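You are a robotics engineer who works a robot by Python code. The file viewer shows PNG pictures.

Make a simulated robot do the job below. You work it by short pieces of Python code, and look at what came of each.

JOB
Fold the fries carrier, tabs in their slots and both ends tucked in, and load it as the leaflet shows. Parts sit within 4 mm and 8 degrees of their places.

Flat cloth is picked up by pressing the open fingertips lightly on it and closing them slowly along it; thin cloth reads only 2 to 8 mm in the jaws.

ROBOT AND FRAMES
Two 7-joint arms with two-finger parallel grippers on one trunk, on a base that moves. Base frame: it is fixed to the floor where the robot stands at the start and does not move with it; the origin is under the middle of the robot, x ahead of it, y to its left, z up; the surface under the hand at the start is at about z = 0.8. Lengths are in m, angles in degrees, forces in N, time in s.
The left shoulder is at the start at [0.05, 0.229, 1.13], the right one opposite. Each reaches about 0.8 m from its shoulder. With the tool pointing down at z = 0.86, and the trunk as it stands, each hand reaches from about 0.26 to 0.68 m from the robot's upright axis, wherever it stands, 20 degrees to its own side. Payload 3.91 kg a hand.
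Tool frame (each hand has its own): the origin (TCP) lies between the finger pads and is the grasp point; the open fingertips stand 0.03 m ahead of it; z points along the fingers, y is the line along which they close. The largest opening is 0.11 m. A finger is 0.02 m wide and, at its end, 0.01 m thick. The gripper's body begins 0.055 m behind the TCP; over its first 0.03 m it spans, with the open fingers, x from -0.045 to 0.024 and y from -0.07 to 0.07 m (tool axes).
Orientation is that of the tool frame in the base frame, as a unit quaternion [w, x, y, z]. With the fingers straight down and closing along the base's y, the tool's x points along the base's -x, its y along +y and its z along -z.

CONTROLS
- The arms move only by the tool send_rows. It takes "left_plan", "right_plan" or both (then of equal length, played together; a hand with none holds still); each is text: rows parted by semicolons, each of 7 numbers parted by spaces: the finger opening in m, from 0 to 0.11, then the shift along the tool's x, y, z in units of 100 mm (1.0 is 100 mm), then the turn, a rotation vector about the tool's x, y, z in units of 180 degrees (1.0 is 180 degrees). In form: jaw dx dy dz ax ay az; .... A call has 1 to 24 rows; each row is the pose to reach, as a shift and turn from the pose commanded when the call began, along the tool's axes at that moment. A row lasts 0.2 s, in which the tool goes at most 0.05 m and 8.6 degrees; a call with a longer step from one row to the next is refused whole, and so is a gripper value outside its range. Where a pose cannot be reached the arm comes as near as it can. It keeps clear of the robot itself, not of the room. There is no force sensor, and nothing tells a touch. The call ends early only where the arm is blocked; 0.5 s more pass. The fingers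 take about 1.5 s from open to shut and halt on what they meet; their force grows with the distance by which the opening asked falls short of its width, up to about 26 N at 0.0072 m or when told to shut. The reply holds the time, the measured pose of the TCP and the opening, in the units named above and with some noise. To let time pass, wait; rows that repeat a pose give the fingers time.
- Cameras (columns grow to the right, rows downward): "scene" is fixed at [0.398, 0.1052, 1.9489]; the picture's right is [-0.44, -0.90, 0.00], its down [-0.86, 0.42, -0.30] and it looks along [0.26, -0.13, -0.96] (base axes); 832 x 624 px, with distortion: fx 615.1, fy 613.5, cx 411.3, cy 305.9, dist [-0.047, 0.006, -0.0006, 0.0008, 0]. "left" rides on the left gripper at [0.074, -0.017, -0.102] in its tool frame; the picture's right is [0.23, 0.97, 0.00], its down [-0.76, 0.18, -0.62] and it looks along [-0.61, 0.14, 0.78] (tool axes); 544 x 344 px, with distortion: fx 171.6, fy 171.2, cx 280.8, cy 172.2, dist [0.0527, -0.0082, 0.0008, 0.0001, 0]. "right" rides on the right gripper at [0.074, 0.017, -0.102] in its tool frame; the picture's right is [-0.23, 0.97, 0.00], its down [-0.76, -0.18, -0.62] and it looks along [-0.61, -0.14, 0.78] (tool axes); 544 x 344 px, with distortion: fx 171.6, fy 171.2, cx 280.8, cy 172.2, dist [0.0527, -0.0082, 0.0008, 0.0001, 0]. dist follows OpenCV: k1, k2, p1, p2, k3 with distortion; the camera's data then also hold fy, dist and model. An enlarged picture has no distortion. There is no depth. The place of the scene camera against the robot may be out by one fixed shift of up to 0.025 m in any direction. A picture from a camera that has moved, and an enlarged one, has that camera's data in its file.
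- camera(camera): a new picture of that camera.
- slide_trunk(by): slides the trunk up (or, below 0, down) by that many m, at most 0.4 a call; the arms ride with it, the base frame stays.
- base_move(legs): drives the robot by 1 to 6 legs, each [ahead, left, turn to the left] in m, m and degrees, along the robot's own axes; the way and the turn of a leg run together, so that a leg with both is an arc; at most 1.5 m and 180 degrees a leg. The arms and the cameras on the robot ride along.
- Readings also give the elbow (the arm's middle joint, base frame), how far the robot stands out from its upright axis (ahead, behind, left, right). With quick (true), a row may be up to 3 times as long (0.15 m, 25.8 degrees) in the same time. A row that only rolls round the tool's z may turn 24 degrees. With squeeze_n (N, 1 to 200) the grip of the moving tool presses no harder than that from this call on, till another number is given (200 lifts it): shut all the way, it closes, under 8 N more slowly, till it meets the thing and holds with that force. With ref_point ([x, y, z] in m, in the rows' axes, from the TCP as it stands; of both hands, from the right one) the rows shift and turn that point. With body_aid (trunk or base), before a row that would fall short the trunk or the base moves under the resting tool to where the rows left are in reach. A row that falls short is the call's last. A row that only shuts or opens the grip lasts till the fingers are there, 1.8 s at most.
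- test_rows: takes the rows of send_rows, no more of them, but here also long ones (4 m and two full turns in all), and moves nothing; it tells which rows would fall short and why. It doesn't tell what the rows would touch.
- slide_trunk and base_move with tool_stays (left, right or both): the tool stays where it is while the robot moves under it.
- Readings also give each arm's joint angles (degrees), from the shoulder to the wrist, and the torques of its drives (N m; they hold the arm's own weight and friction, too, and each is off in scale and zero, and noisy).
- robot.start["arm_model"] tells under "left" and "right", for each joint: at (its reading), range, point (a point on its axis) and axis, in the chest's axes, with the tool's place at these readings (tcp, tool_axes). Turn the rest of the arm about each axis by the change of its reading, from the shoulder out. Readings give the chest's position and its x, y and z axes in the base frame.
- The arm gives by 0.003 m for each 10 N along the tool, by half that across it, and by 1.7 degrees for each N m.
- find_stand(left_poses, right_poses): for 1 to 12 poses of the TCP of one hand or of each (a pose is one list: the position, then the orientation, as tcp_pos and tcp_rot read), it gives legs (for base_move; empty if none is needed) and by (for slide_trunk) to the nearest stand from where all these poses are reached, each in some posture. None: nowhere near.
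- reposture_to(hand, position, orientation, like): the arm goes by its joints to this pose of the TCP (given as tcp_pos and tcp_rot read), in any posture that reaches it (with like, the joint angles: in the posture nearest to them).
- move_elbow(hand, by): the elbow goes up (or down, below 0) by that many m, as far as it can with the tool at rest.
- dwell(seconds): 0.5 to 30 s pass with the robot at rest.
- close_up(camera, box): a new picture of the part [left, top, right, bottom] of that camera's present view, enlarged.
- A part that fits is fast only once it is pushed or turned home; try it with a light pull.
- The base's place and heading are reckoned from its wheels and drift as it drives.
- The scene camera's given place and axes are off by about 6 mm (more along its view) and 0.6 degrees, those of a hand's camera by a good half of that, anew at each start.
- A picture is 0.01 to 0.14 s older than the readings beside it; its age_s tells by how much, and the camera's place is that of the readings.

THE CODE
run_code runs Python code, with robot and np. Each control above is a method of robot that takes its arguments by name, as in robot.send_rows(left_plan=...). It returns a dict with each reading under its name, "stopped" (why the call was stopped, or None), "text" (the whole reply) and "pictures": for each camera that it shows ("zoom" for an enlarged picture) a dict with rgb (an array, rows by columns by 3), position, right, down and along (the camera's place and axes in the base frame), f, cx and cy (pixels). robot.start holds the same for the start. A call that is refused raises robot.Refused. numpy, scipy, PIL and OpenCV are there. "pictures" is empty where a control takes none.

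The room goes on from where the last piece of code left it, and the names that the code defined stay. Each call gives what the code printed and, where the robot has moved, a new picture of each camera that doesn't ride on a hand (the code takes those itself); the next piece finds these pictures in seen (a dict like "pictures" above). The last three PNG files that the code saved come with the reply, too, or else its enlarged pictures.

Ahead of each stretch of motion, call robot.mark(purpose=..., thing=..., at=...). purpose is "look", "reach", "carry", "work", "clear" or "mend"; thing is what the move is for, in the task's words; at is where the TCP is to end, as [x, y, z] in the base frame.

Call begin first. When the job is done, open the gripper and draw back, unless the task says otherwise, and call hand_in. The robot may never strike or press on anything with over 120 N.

Request:
begin()

```text
The code runs in /workdir/runs/start0.
t: 0.0
left_tcp_pos: [0.3948, 0.1328, 1.0904]
left_tcp_rot: [0.001, -0.001, 1.0, 0.0]
left_opening: 0.1098
left_joint angles: [113.5, 38.8, -89.9, 108.6, -67.8, 97.9, -108.5]
left_joint torques: [10.72, -1.22, 6.28, -2.75, 0.02, 0.01, -0.06]
left_elbow: [0.2857, 0.4057, 1.2306]
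right_tcp_pos: [0.3903, -0.1471, 1.1231]
right_tcp_rot: [-0.001, 0.0, 1.0, 0.001]
right_opening: 0.11
right_joint angles: [102.5, 38.3, -70.2, 107.1, -71.2, 112.7, -105.6]
right_joint torques: [13.64, -1.26, 7.54, -2.22, 0.11, 0.01, -0.06]
right_elbow: [0.2964, -0.4037, 1.1935]
trunk travel left (down, up): [-0.35, 0.153]
robot x, y, heading: [-0.0001, -0.003, -0.3]
stands out: [0.44, 0.295, 0.465, 0.473]
chest position: [-0.0006, 0.0003, 1.1302]
chest axes: [[1.0, 0.0, 0.0], [0.0, 1.0, 0.0], [0.0, 0.0, 1.0]]
at 0 s; pictures: scene
```

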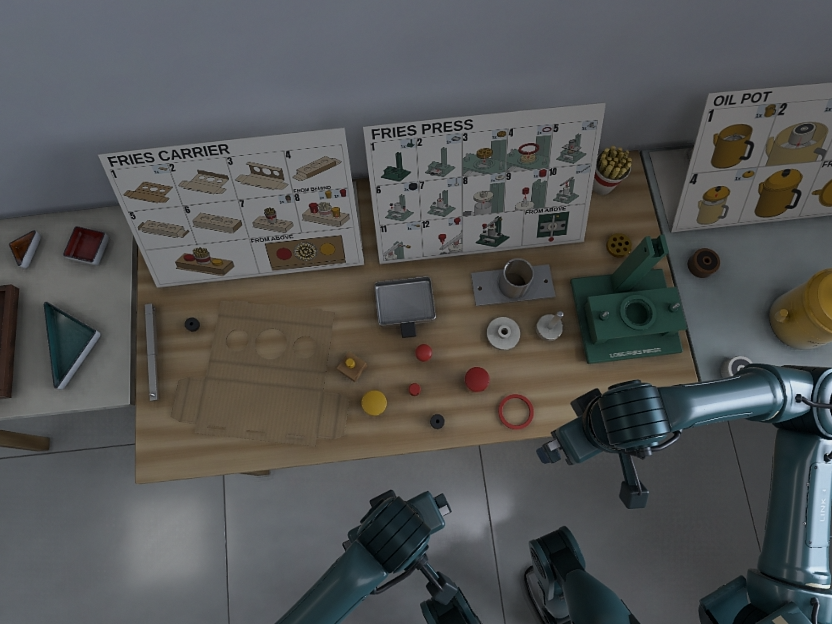

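```python
import numpy as np, cv2
from PIL import Image
def save(p,name,gain=1.0):
    a=np.clip(p['rgb'].astype(float)*gain,0,255).astype(np.uint8)
    Image.fromarray(a).save(name)
r=robot.close_up(camera="scene",box=[90,120,370,300]); save(r['pictures']['zoom'],'a.png',1.6)
print(r['text'], r['pictures']['zoom']['rgb'].shape)
r=robot.close_up(camera="scene",box=[150,280,400,460]); save(r['pictures']['zoom'],'b.png',1.8)
r=robot.close_up(camera="scene",box=[340,240,600,440]); save(r['pictures']['zoom'],'c.png',1.8)
print({k:v for k,v in robot.start.items() if k!='pictures'})
print({k:v for k,v in robot.start['pictures']['scene'].items() if k!='rgb'})
```

```text
2.91 times; it has an f, cx and cy of its own (627, 832, 3)
{'stopped': None, 'text': 't: 0.0\nleft_tcp_pos: [0.3948, 0.1328, 1.0904]\nleft_tcp_rot: [0.001, -0.001, 1.0, 0.0]\nleft_opening: 0.1098\nleft_joint angles: [113.5, 38.8, -89.9, 108.6, -67.8, 97.9, -108.5]\nleft_joint torques: [10.72, -1.22, 6.28, -2.75, 0.02, 0.01, -0.06]\nleft_elbow: [0.2857, 0.4057, 1.2306]\nright_tcp_pos: [0.3903, -0.1471, 1.1231]\nright_tcp_rot: [-0.001, 0.0, 1.0, 0.001]\nright_opening: 0.11\nright_joint angles: [102.5, 38.3, -70.2, 107.1, -71.2, 112.7, -105.6]\nright_joint torques: [13.64, -1.26, 7.54, -2.22, 0.11, 0.01, -0.06]\nright_elbow: [0.2964, -0.4037, 1.1935]\ntrunk travel left (down, up): [-0.35, 0.153]\nrobot x, y, heading: [-0.0001, -0.003, -0.3]\nstands out: [0.44, 0.295, 0.465, 0.473]\nchest position: [-0.0006, 0.0003, 1.1302]\nchest axes: [[1.0, 0.0, 0.0], [0.0, 1.0, 0.0], [0.0, 0.0, 1.0]]', 't': 0.0, 'left_tcp_pos': [0.3948, 0.1328, 1.0904], 'left_tcp_rot': [0.001, -0.001, 1.0, 0.0], 'left_opening': 0.1098, 'left_joint angles': [113.5, 38.8, -89.9, 108.6, -67.8, 97.9, -108.5], 'left_joint torques': [10.72, -1.22,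 6.28, -2.75, 0.02, 0.01, -0.06], 'left_elbow': [0.2857, 0.4057, 1.2306], 'right_tcp_pos': [0.3903, -0.1471, 1.1231], 'right_tcp_rot': [-0.001, 0.0, 1.0, 0.001], 'right_opening': 0.11, 'right_joint angles': [102.5, 38.3, -70.2, 107.1, -71.2, 112.7, -105.6], 'right_joint torques': [13.64, -1.26, 7.54, -2.22, 0.11, 0.01, -0.06], 'right_elbow': [0.2964, -0.4037, 1.1935], 'trunk travel left (down, up)': [-0.35, 0.153], 'robot x, y, heading': [-0.0001, -0.003, -0.3], 'stands out': [0.44, 0.295, 0.465, 0.473], 'chest position': [-0.0006, 0.0003, 1.1302], 'chest axes': [[1.0, 0.0, 0.0], [0.0, 1.0, 0.0], [0.0, 0.0, 1.0]], 'arm_model': {'left': {'at': [113.52, 38.77, -89.93, 108.63, -67.8, 97.92, -108.48], 'range': [[-66.0, 170.0], [-23.0, 147.0], [-147.0, 147.0], [2.0, 144.0], [-164.0, 164.0], [-115.0, 115.0], [-172.0, 172.0]], 'point': [[0.05, 0.1646, 0.0], [0.05, 0.229, 0.0], [0.1165, 0.2872, 0.0289], [0.2831, 0.4075, 0.1015], [0.3306, 0.3243, 0.1223], [0.3949, 0.1327, 0.1505], [0.3949, 0.1327, 0.0955]], 'axis': [[0.0, -1.0, 0.0], [-0.399, 0.0, 0.9169], [-0.7149, -0.6262, -0.3111], [0.3997, -0.001, -0.9166], [-0.3152, 0.9389, -0.1384], [0.948, 0.3184, 0.0008], [-0.001, 0.0004, 1.0]], 'slides': [False, False, False, False, False, False, False], 'tcp': [0.3951, 0.1327, -0.0395], 'tool_axes': [[-1.0, -0.0015, -0.001], [-0.0015, 1.0, -0.0004], [0.001, -0.0004, -1.0]]}, 'right': {'at': [102.46, 38.27, -70.2, 107.11, -71.17, 112.67, -105.56], 'range': [[-66.0, 170.0], [-23.0, 147.0], [-147.0, 147.0], [2.0, 144.0], [-164.0, 164.0], [-115.0, 115.0], [-172.0, 172.0]], 'point': [[0.05, -0.1646, 0.0], [0.05, -0.229, 0.0], [0.1213, -0.2866, 0.0158], [0.2976, -0.4062, 0.0616], [0.339, -0.3284, 0.1047], [0.3897, -0.1473, 0.1835], [0.3896, -0.1472, 0.1285]], 'axis': [[0.0, -1.0, 0.0], [0.2157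, 0.0, -0.9764], [0.7666, -0.6194, 0.1694], [-0.4079, -0.266, 0.8734], [0.2484, 0.8882, 0.3865], [-0.9632, 0.2687, 0.0016], [-0.0012, 0.0015, -1.0]], 'slides': [False, False, False, False, False, False, False], 'tcp': [0.3894, -0.147, -0.0065], 'tool_axes': [[-1.0, 0.0004, 0.0012], [0.0004, 1.0, 0.0015], [-0.0012, 0.0015, -1.0]]}}}
{'position': array([0.398 , 0.1052, 1.9489]), 'right': array([-0.4419, -0.8971,  0.    ]), 'down': array([-0.8571,  0.4222, -0.2951]), 'along': array([ 0.2648, -0.1304, -0.9555]), 'f': 615.1, 'cx': 411.3, 'cy': 305.9, 'fy': 613.5, 'dist': array([-0.047 ,  0.006 , -0.0006,  0.0008,  0.    ]), 'model': 'radial', 'age_s': 0.071}
at 0 s; pictures: a.png, b.png, c.png
```

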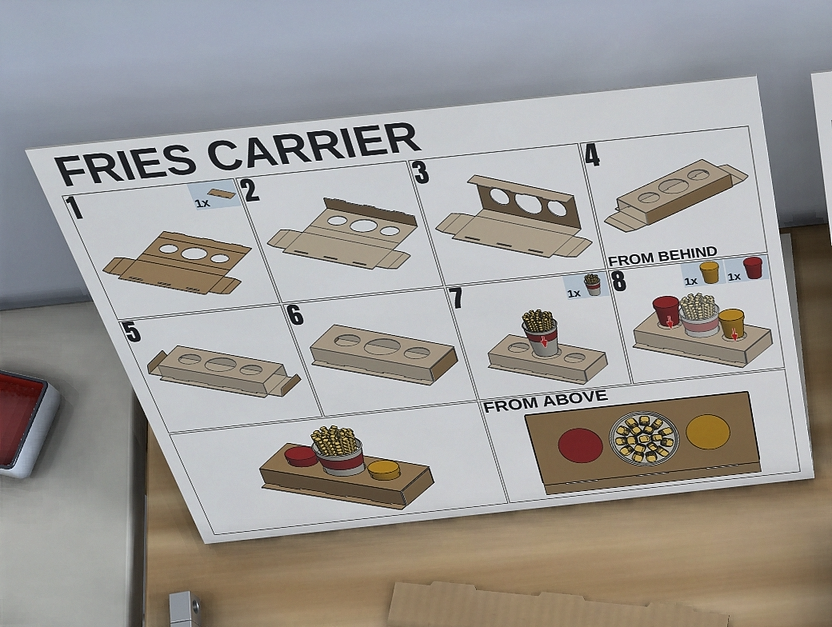

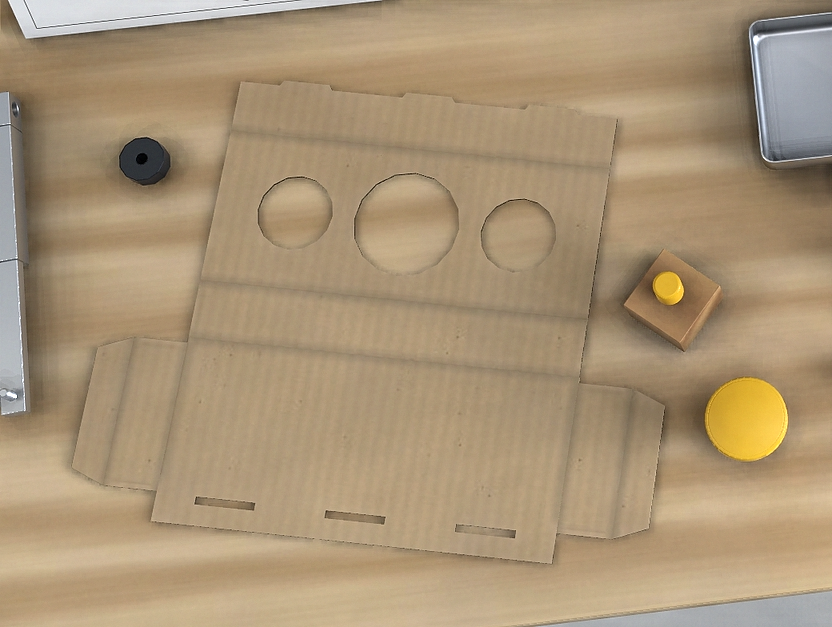

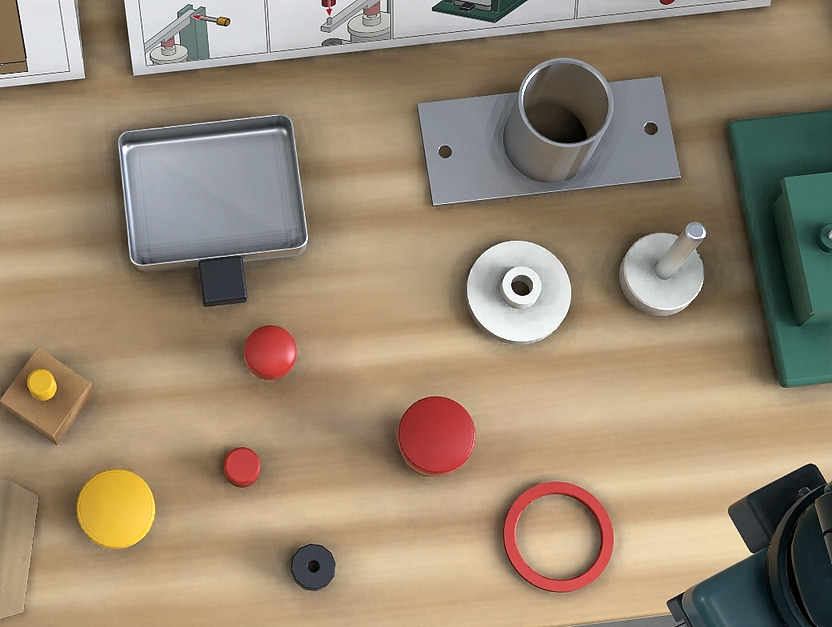

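```python
for i,b in enumerate([[105,160,240,240],[220,145,355,225],[120,200,255,280]]):
    r=robot.close_up(camera="scene",box=b); save(r['pictures']['zoom'],f'a{i}.png',1.7); print(r['text'])
```

```text
5.99 times; it has an f, cx and cy of its own
6.09 times; it has an f, cx and cy of its own
6.02 times; it has an f, cx and cy of its own
at 0 s; pictures: a0.png, a1.png, a2.png
```

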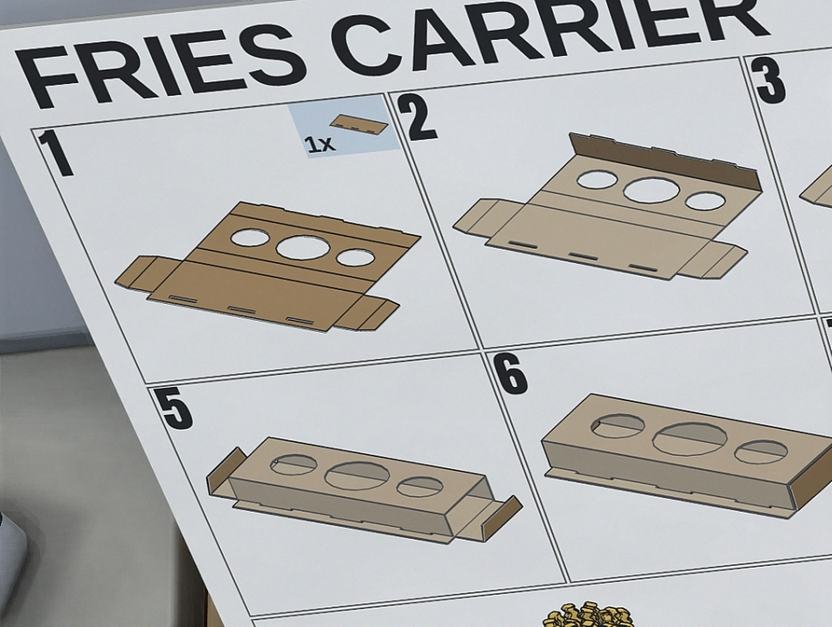

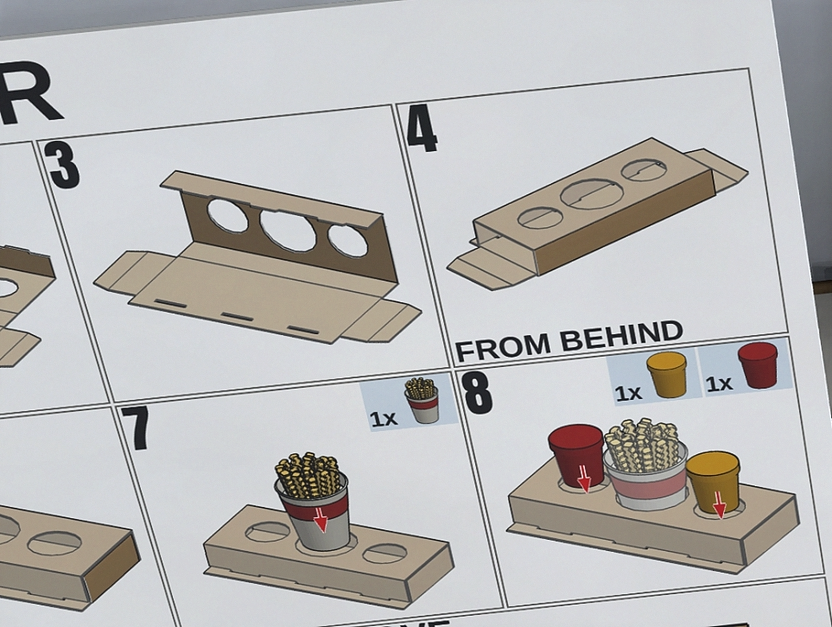

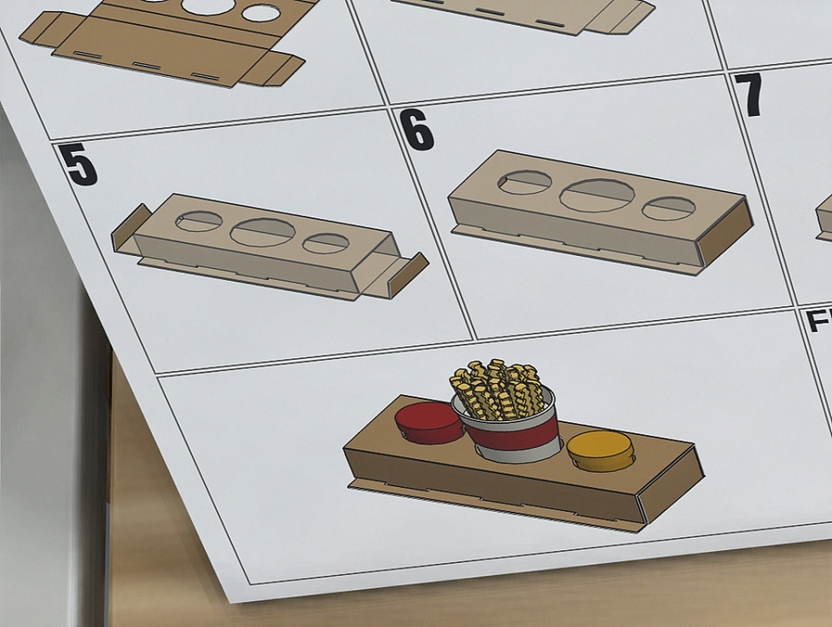

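```python
for i,b in enumerate([[235,185,370,275],[560,130,695,230],[300,320,435,430]]):
    r=robot.close_up(camera="scene",box=b); save(r['pictures']['zoom'],f'a{i}.png',1.7); print(r['text'])
```

```text
6.11 times; it has an f, cx and cy of its own
6.03 times; it has an f, cx and cy of its own
5.66 times; it has an f, cx and cy of its own
at 0 s; pictures: a0.png, a1.png, a2.png
```

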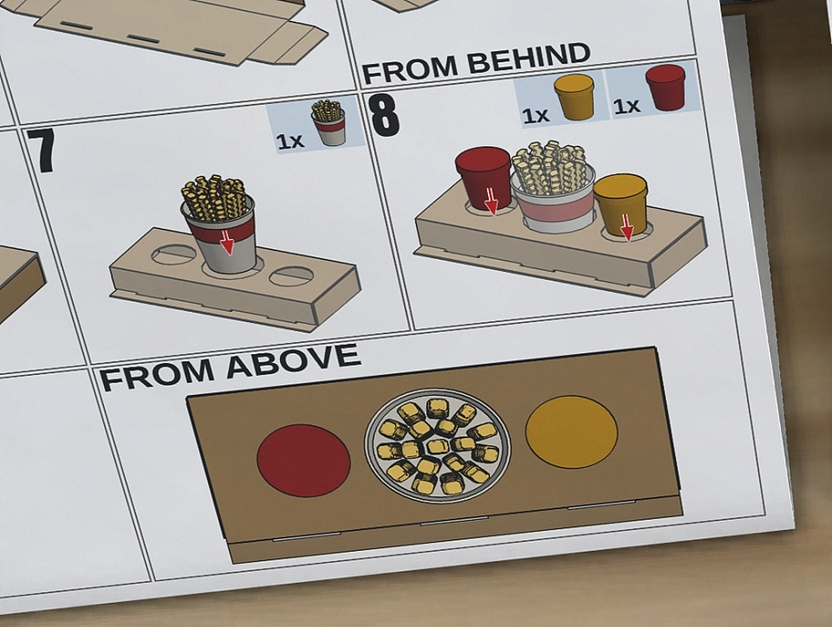

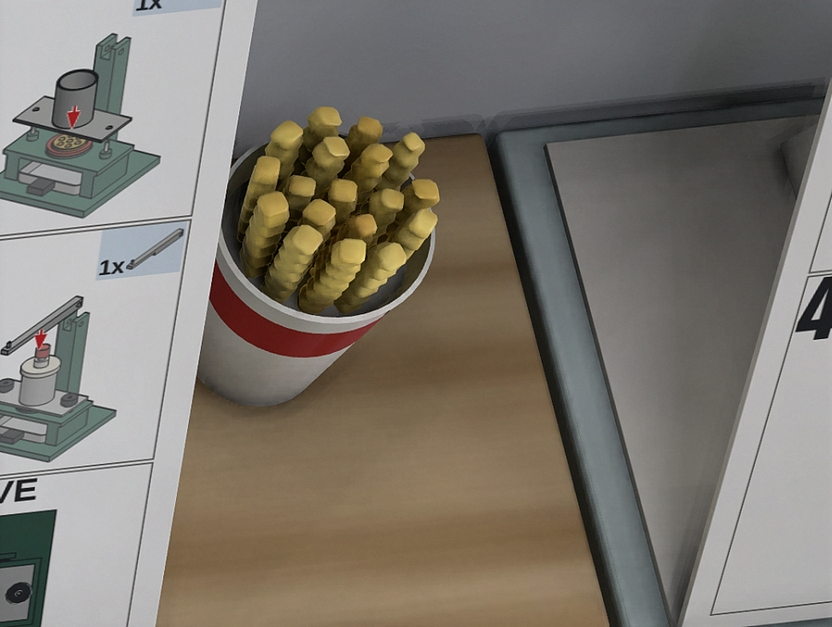

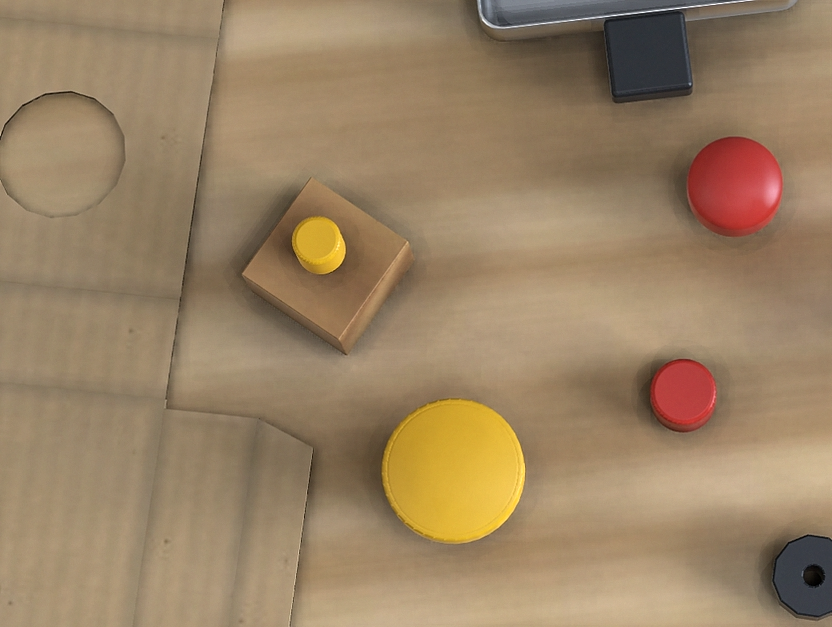

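```python
from scipy.spatial.transform import Rotation as Rot
from PIL import ImageDraw
def Kd(p):
    K=np.array([[p['f'],0,p['cx']],[0,p.get('fy',p['f']),p['cy']],[0,0,1.]])
    d=np.array(p['dist'],float) if p.get('dist') is not None else np.zeros(5)
    return K,d
def Rc(p): return np.array([p['right'],p['down'],p['along']],float)
def ray(p,uv):
    K,d=Kd(p)
    n=cv2.undistortPointsIter(np.array(uv,float).reshape(-1,1,2),K,d,None,None,(cv2.TERM_CRITERIA_COUNT|cv2.TERM_CRITERIA_EPS,60,1e-9)).reshape(-1,2)
    v=np.c_[n,np.ones(len(n))]@Rc(p)
    return v/np.linalg.norm(v,axis=1,keepdims=True)
def onz(p,uv,z):
    v=ray(p,uv); o=np.array(p['position'])
    return o+v*((z-o[2])/v[:,2])[:,None]
def proj(p,P):
    K,d=Kd(p)
    q=(np.array(P,float).reshape(-1,3)-np.array(p['position']))@Rc(p).T
    x=q[:,0]/q[:,2]; y=q[:,1]/q[:,2]; r2=x*x+y*y
    k=1+d[0]*r2+d[1]*r2*r2+d[4]*r2**3
    xd=x*k+2*d[2]*x*y+d[3]*(r2+2*x*x); yd=y*k+d[2]*(r2+2*y*y)+2*d[3]*x*y
    return np.c_[K[0,0]*xd+K[0,2],K[1,1]*yd+K[1,2]]
S0=robot.start['pictures']['scene']
np.set_printoptions(precision=4,suppress=True,linewidth=150)
for n,uv in dict(tableFL=(137,483),tableF2=(540,437),tableBR=(640,151),tableR=(697,380),tableL=(135,240),yellow=(374,402),red=(477,379),fries=(603,190),leafL=(159,287),leafR=(363,264),leaf2L=(379,263),leaf2R=(584,241),block=(351,367),blk=(192,324),bar=(152,400),bar2=(149,304)).items():
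    print(n,onz(S0,uv,0.8)[0])
r=robot.close_up(camera="scene",box=[150,280,400,460]); Z0=r['pictures']['zoom']
print({k:v for k,v in Z0.items() if k!='rgb'})
pts=dict(A=(240,82),B=(618,119),C=(579,382),D=(553,563),E=(151,520),F=(188,342),G=(97,346),H=(72,467),I=(665,406),J=(650,529),h1=(295,212),h2=(406,223),h3=(518,235))
for n,uv in pts.items(): print(n,onz(Z0,uv,0.8)[0])
rl=robot.camera(camera='left'); rr=robot.camera(camera='right')
save(rl['pictures']['left'],'l.png',1.3); save(rr['pictures']['right'],'r.png',1.3)
```

```text
tableFL [0.6336 0.5455 0.8   ]
tableF2 [ 0.3845 -0.1521  0.8   ]
tableBR [ 0.8121 -0.644   0.8   ]
tableR [ 0.3433 -0.4737  0.8   ]
tableL [1.0927 0.3929 0.8   ]
yellow [0.5782 0.0941 0.8   ]
red [ 0.5317 -0.0988  0.8   ]
fries [ 0.7673 -0.5227  0.8   ]
leafL [0.9737 0.3817 0.8   ]
leafR [ 0.8378 -0.0038  0.8   ]
leaf2L [ 0.8256 -0.0334  0.8   ]
leaf2R [ 0.6855 -0.4268  0.8   ]
block [0.6578 0.1049 0.8   ]
blk [0.8721 0.3485 0.8   ]
bar [0.7654 0.4693 0.8   ]
bar2 [0.9488 0.4116 0.8   ]
{'position': array([0.398 , 0.1052, 1.9489]), 'right': array([-0.4419, -0.8971,  0.    ]), 'down': array([-0.8571,  0.4222, -0.2951]), 'along': array([ 0.2648, -0.1304, -0.9555]), 'f': 2019.8, 'cx': 869.0, 'cy': 99.4, 'age_s': 0.071}
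A [0.8921 0.2804 0.8   ]
B [0.7713 0.0874 0.8   ]
C [0.6381 0.1714 0.8   ]
D [0.5521 0.2252 0.8   ]
E [0.673  0.4175 0.8   ]
F [0.7584 0.3635 0.8   ]
G [0.7793 0.4111 0.8   ]
H [0.7204 0.4472 0.8   ]
I [0.604  0.1331 0.8   ]
J [0.5451 0.1691 0.8   ]
h1 [0.803  0.2802 0.8   ]
h2 [0.7681 0.2245 0.8   ]
h3 [0.7326 0.1686 0.8   ]
at 0 s; pictures: l.png, r.png
```

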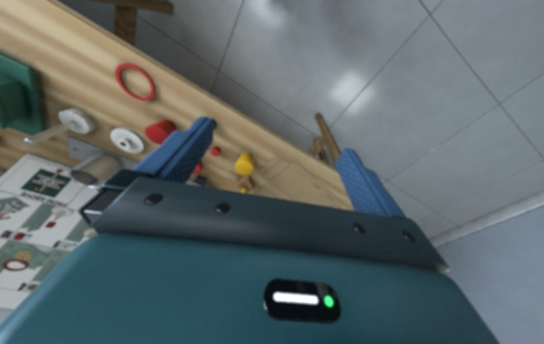

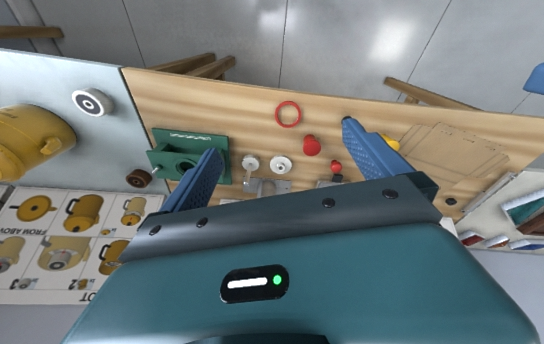

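```python
L0=rl['pictures']['left']; R0=rr['pictures']['right']
r=robot.close_up(camera="right",box=[230,80,400,200]); ZR1=r['pictures']['zoom']; save(ZR1,'a0.png',1.3)
r=robot.close_up(camera="right",box=[370,100,544,230]); ZR2=r['pictures']['zoom']; save(ZR2,'a1.png',1.3)
r=robot.close_up(camera="left",box=[100,50,350,220]); ZL1=r['pictures']['zoom']; save(ZL1,'a2.png',1.3)
for z in (ZR1,ZR2,ZL1): print({k:v for k,v in z.items() if k!='rgb'}, z['rgb'].shape)
```

```text
{'position': array([ 0.316 , -0.1292,  1.2235]), 'right': array([0.2278, 0.9737, 0.001 ]), 'down': array([ 0.763 , -0.1791,  0.6211]), 'along': array([ 0.605 , -0.1407, -0.7837]), 'f': 499.3, 'cx': 176.1, 'cy': 264.9, 'age_s': 0.068} (346, 544, 3)
{'position': array([ 0.316 , -0.1292,  1.2235]), 'right': array([0.2278, 0.9737, 0.001 ]), 'down': array([ 0.763 , -0.1791,  0.6211]), 'along': array([ 0.605 , -0.1407, -0.7837]), 'f': 464.2, 'cx': -163.9, 'cy': 191.8, 'age_s': 0.068} (346, 544, 3)
{'position': array([0.3191, 0.1162, 1.1922]), 'right': array([-0.2283,  0.9736,  0.0004]), 'down': array([0.7613, 0.1783, 0.6233]), 'along': array([ 0.6068,  0.1426, -0.7819]), 'f': 355.7, 'cx': 380.0, 'cy': 247.2, 'age_s': 0.08} (346, 544, 3)
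at 0 s; pictures: a0.png, a1.png, a2.png
```

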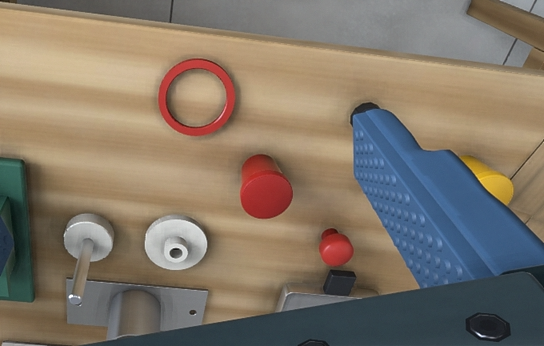

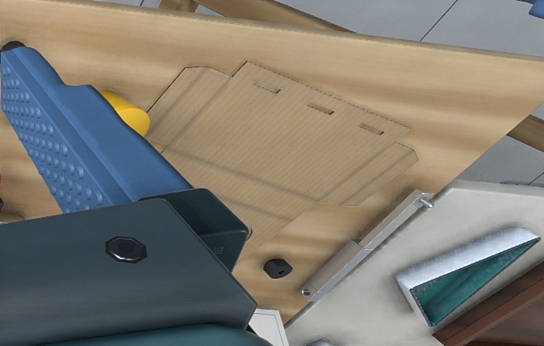

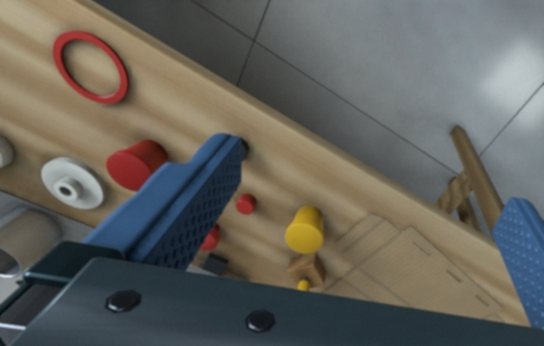

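```python
def tri(obs):
    A=np.zeros((3,3));b=np.zeros(3)
    rs=[]
    for p,uv in obs:
        v=ray(p,uv)[0];o=np.array(p['position']);M=np.eye(3)-np.outer(v,v);A+=M;b+=M@o;rs.append((M,o))
    X=np.linalg.solve(A,b)
    return X,[round(float(np.linalg.norm(M@(X-o))),4) for M,o in rs]
print('ring LR',tri([(ZR1,(197,97)),(ZL1,(91,68))]))
print('ring R S',tri([(ZR1,(197,97)),(S0,(516,411.5))]))
print('D LR',tri([(ZR2,(248,61)),(ZL1,(411,226))]))
print('D RS',tri([(ZR2,(248,61)),(Z0,(553,563))]))
print('E RS',tri([(ZR2,(410,128)),(Z0,(151,520))]))
print('red LR',tri([(ZR1,(266,194)),(ZL1,(131,170))]))
for p,uv in [(ZR1,(197,97)),(ZL1,(91,68)),(S0,(516,411.5)),(ZR2,(248,61)),(ZL1,(411,226)),(Z0,(553,563)),(ZR2,(410,128)),(Z0,(151,520))]:
    print(onz(p,uv,0.8))
def rect(p,c,ang,w,h,s,z):
    # top view: picture up = direction ang, s m per px
    a=np.radians(ang); f=np.array([np.cos(a),np.sin(a),0]); rt=np.array([np.sin(a),-np.cos(a),0])
    U,V=np.meshgrid((np.arange(w)-w/2)*s,(h/2-np.arange(h))*s)
    P=np.array([c[0],c[1],z])+U[...,None]*rt+V[...,None]*f
    uv=proj(p,P.reshape(-1,3)).reshape(h,w,2).astype(np.float32)
    return cv2.remap(p['rgb'],uv[...,0],uv[...,1],cv2.INTER_CUBIC)
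im=rect(S0,(0.55,0),0,1000,900,0.0016,0.8)
Image.fromarray(np.clip(im*1.6,0,255).astype(np.uint8)).save('top.png')
```

```text
ring LR (array([ 0.4658, -0.146 ,  0.8033]), [0.0016, 0.0016])
ring R S (array([ 0.4483, -0.1356,  0.8418]), [0.0101, 0.0101])
D LR (array([0.5861, 0.2232, 0.7876]), [0.0005, 0.0005])
D RS (array([0.5632, 0.2168, 0.8043]), [0.0141, 0.0141])
E RS (array([0.6854, 0.4097, 0.7994]), [0.0146, 0.0146])
red LR (array([ 0.5485, -0.1032,  0.8443]), [0.0012, 0.0012])
[[ 0.4687 -0.1461  0.8   ]]
[[ 0.4653 -0.1479  0.8   ]]
[[ 0.4453 -0.1352  0.8   ]]
[[0.5778 0.2129 0.8   ]]
[[0.5784 0.22   0.8   ]]
[[0.5521 0.2252 0.8   ]]
[[0.6975 0.4016 0.8   ]]
[[0.673  0.4175 0.8   ]]
at 0 s; pictures: top.png
```

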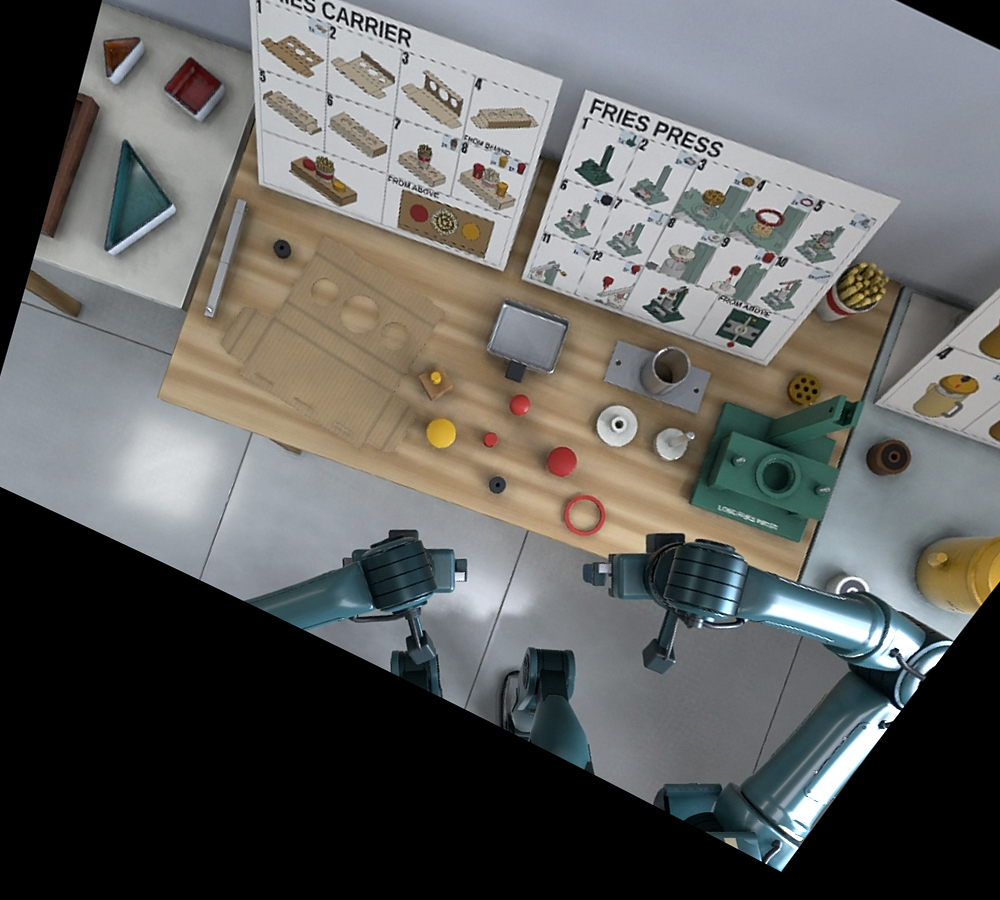

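```python
def zoomavg(cam,box,n=4):
    ps=[robot.close_up(camera=cam,box=box)['pictures']['zoom'] for _ in range(n)]
    p=dict(ps[0]); p['rgb']=np.mean([q['rgb'].astype(np.float32) for q in ps],0)
    return p
ZA=zoomavg('scene',[165,290,300,390]); ZB=zoomavg('scene',[235,290,370,390]); ZC=zoomavg('scene',[160,355,295,455]); ZD=zoomavg('scene',[235,355,370,455])
def enh(a,lo=1,hi=99.5):
    a=a.astype(float); l,h=np.percentile(a,[lo,hi]); return np.clip((a-l)/(h-l)*255,0,255).astype(np.uint8)
Image.fromarray(enh(ZA['rgb'])).save('a0.png');Image.fromarray(enh(ZC['rgb'])).save('a1.png');Image.fromarray(enh(ZD['rgb'])).save('a2.png')
```

```text
at 0 s; pictures: a0.png, a1.png, a2.png
```

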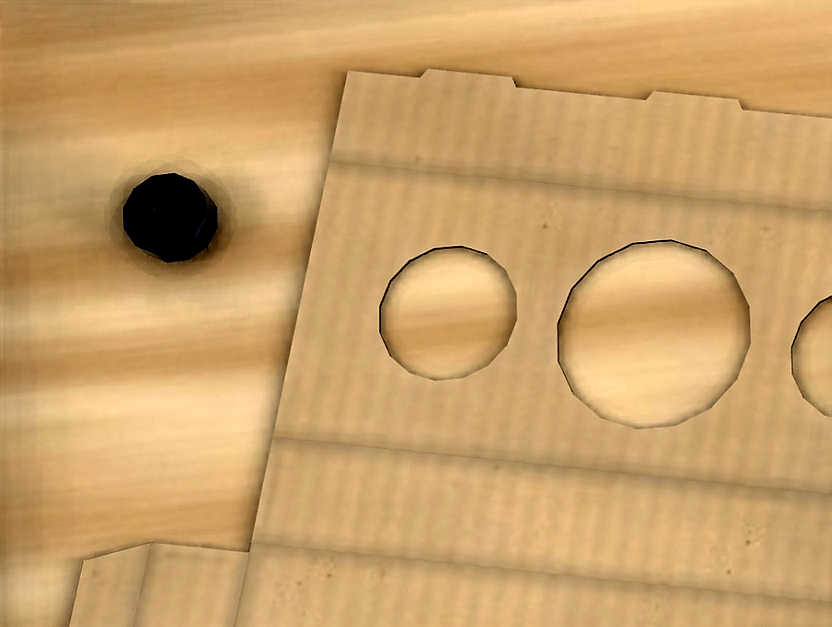

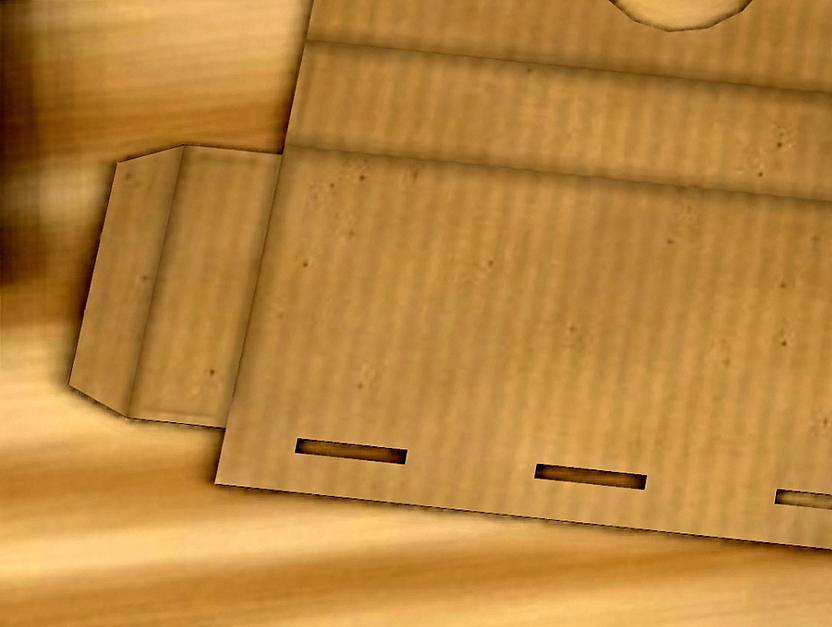

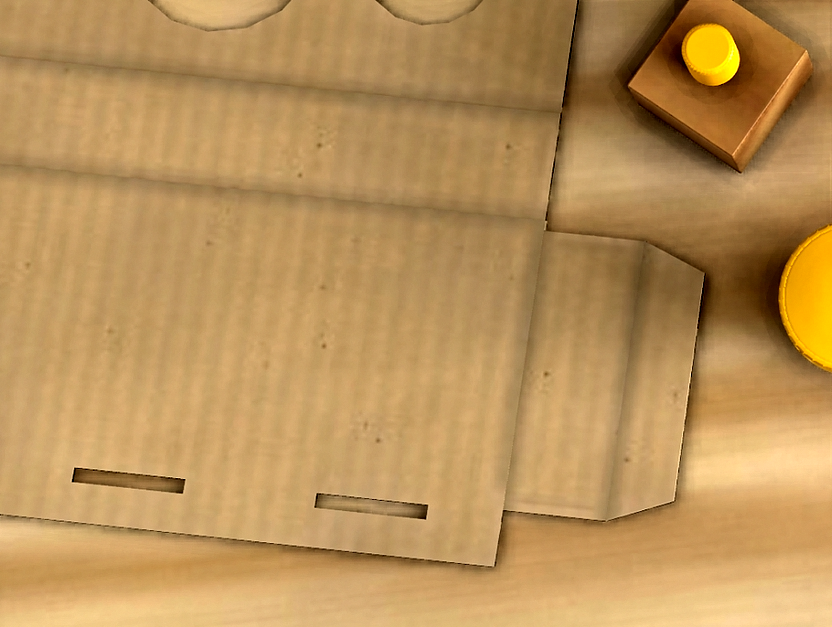

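```python
Image.fromarray(enh(ZB['rgb'])).save('a0.png')
zt=0.8015
E=onz(ZC,(215.5,484),zt)[0]; D=onz(ZD,(494,566),zt)[0]
ub=(D-E)/np.linalg.norm(D-E); vb=np.cross([0,0,1],ub); O=(D+E)/2
print(O,ub,vb,np.degrees(np.arctan2(vb[1],vb[0])),np.linalg.norm(D-E))
def bl(p,uv,z=zt):
    X=onz(p,uv,z)[0]-O; return np.round(np.array([X@ub,X@vb])*1000,1)
for n,p,uv in [('A',ZA,(347,71)),('tab1a',ZA,(420,76)),('tab1b',ZA,(427,69)),('tab1c',ZA,(512,77)),('tab1d',ZA,(517,87)),('tab2b',ZA,(653,91)),('tab2c',ZA,(738,99)),('cr3',ZA,(329,161)),('cr2',ZA,(273,436)),('cr1',ZA,(251,542)),('flap',ZA,(249,551)),('flap2',ZA,(152,543)),('tuck',ZA,(83,560)),
  ('h1l',ZA,(379,315)),('h1r',ZA,(518,305)),('h1t',ZA,(455,246)),('h1b',ZA,(440,380)),('h2l',ZA,(557,335)),('h2r',ZA,(751,330)),('h2t',ZA,(662,239)),('h2b',ZA,(645,429)),
  ('tuckn',ZC,(70,384)),('flapn',ZC,(130,418)),('flapn0',ZC,(225,428)),('s1a',ZC,(297,438)),('s1b',ZC,(295,453)),('s1c',ZC,(407,449)),('s1d',ZC,(405,464)),('s2a',ZC,(536,463)),('s2d',ZC,(645,490)),
  ('s3a',ZD,(317,493)),('s3d',ZD,(426,519)),('rf0',ZD,(504,511)),('rf1',ZD,(606,521)),('rt',ZD,(675,502)),('rt2',ZD,(704,272)),('rf2',ZD,(645,241)),('rf3',ZD,(544,231)),('rc1',ZD,(546,220)),('rc2',ZD,(560,112)),
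  ('blk1',ZD,(739,171)),('blk2',ZD,(628,90)),('blkc',ZD,(720,90))]:
    print(n,bl(p,uv))
for n,uv in dict(tableFL=(137,483),tableF2=(540,437),tableL=(135,240),yellow=(374,402),leafL=(159,287),leafR=(363,264),blk=(192,324),bar=(152,400),bar2=(149,304),tray=(378,325),tray2=(376,283),knob=(414,389),blk2=(437,421)).items():
    print(n,bl(S0,uv))
for b in ([370,130,450,190],):
    r=robot.close_up(camera="right",box=[400,115,490,190]); ZR3=r['pictures']['zoom']; Image.fromarray(enh(ZR3['rgb'])).resize((1088,692)).save('a1.png')
```

```text
[0.6119 0.3216 0.8015] [-0.5305 -0.8477  0.    ] [ 0.8477 -0.5305  0.    ] -32.036266679992494 0.22583699926365602
A [-113.   259.1]
tab1a [-89.3 259.9]
tab1b [-87.4 262.4]
tab1c [-59.7 262.5]
tab1d [-57.4 259.3]
tab2b [-13.6 262.5]
tab2c [ 14.1 262.6]
cr3 [-112.9  228.7]
cr2 [-113.   138.5]
cr1 [-113.1  104.8]
flap [-113.2  101.9]
flap2 [-143.6  101.4]
tuck [-163.8   93.9]
h1l [-87.3 180.3]
h1r [-44.2 188. ]
h1t [-67.6 205. ]
h1b [-64.2 161.5]
h2l [-30.2 179.6]
h2r [ 30.5 187.4]
h2t [ -2.4 214. ]
h2b [  2.6 152.5]
tuckn [-163.4   25.1]
flapn [-142.9   16.8]
flapn0 [-113.5   16.8]
s1a [-91.1  16.1]
s1b [-90.8  11.6]
s1c [-57.1  16.2]
s1d [-56.8  11.7]
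s2a [-17.3  16. ]
s2d [17.1 11.4]
s3a [56.9 15.8]
s3d [90.6 11.6]
rf0 [113.5  16.3]
rf1 [144.4  16.5]
rt [164.2  24.1]
rt2 [163.8  93.4]
rf2 [144.6 101. ]
rf3 [113.4 100.9]
rc1 [113.5 104.4]
rc2 [113. 138.]
blk1 [170.5 125.4]
blk2 [133. 147.]
blkc [161.4 149.9]
tableFL [-200.7 -100.4]
tableF2 [521.9  58.3]
tableL [-314.7  369.2]
yellow [210.8  91.9]
leafL [-242.2  274.3]
leafR [156.2 363.6]
blk [-160.2  205.9]
bar [-206.    51.6]
bar2 [-254.2  237.4]
tray [200.8 241. ]
tray2 [186.8 326.2]
knob [282.6 123.8]
blk2 [330.8  68.7]
at 0 s; pictures: a0.png, a1.png
```

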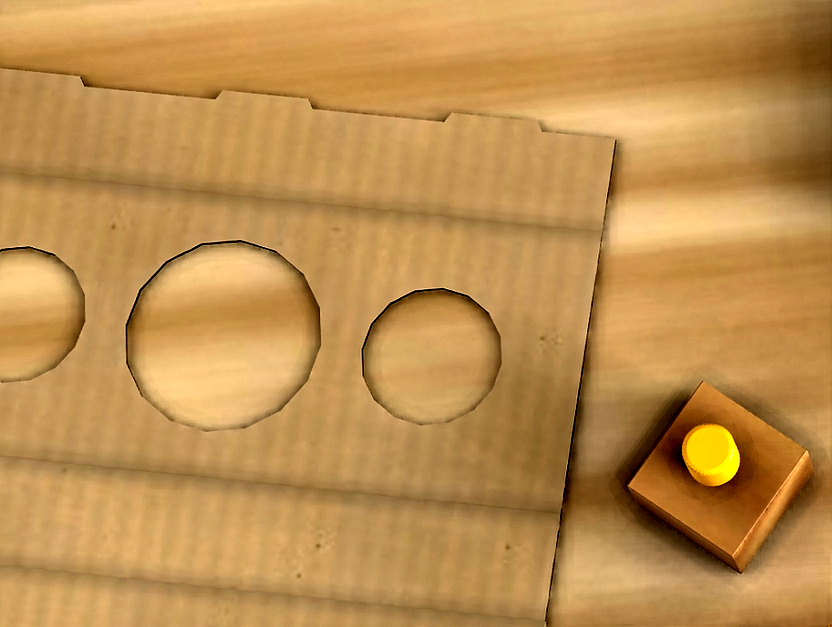

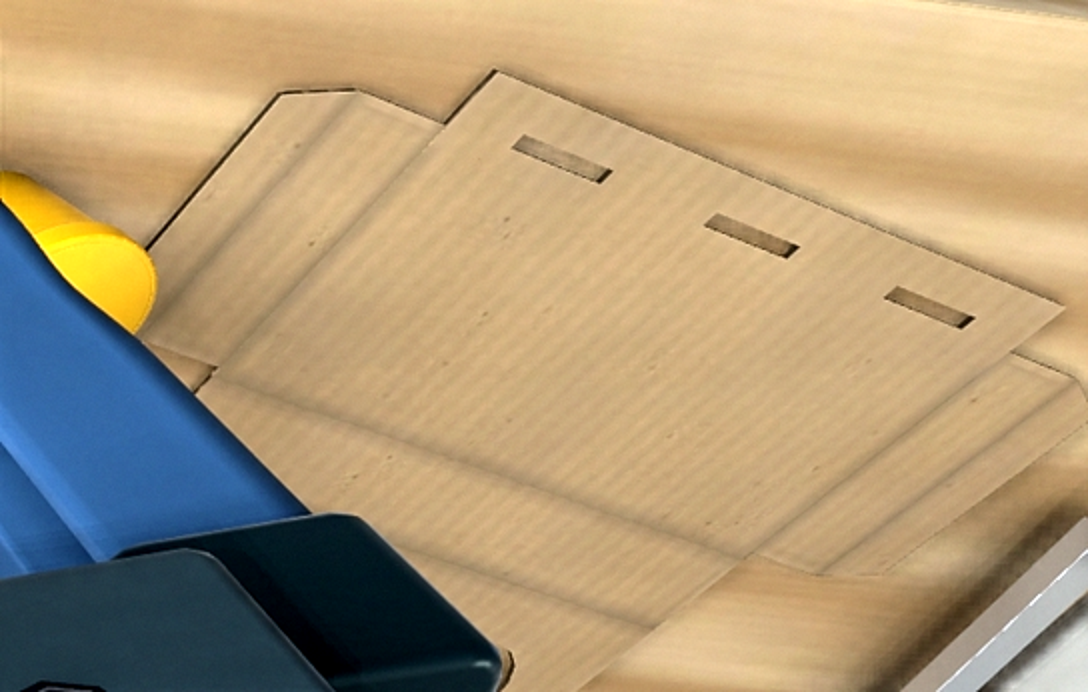

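```python
r=robot.close_up(camera="right",box=[320,105,420,170]); Image.fromarray(enh(r['pictures']['zoom']['rgb'])).resize((1088,692)).save('a0.png')
r=robot.close_up(camera="right",box=[470,30,544,110]); Image.fromarray(enh(r['pictures']['zoom']['rgb'])).resize((1088,692)).save('a1.png')
r=robot.close_up(camera="scene",box=[330,400,680,624]); ZBASE=r['pictures']['zoom'];save(ZBASE,'a2.png',2.0)
for uv in [(545,535),(528,580),(430,605),(255,473)]:
    print(uv,onz(S0,uv,0.25),onz(S0,uv,0.05))
```

```text
(545, 535) [[ 0.1511 -0.1622  0.25  ]] [[ 0.122  -0.1936  0.05  ]]
(528, 580) [[ 0.0746 -0.0688  0.25  ]] [[ 0.0365 -0.0893  0.05  ]]
(430, 605) [[0.1332 0.1831 0.25  ]] [[0.102  0.1923 0.05  ]]
(255, 473) [[0.632  0.4579 0.25  ]] [[0.6595 0.4994 0.05  ]]
at 0 s; pictures: a0.png, a1.png, a2.png
```

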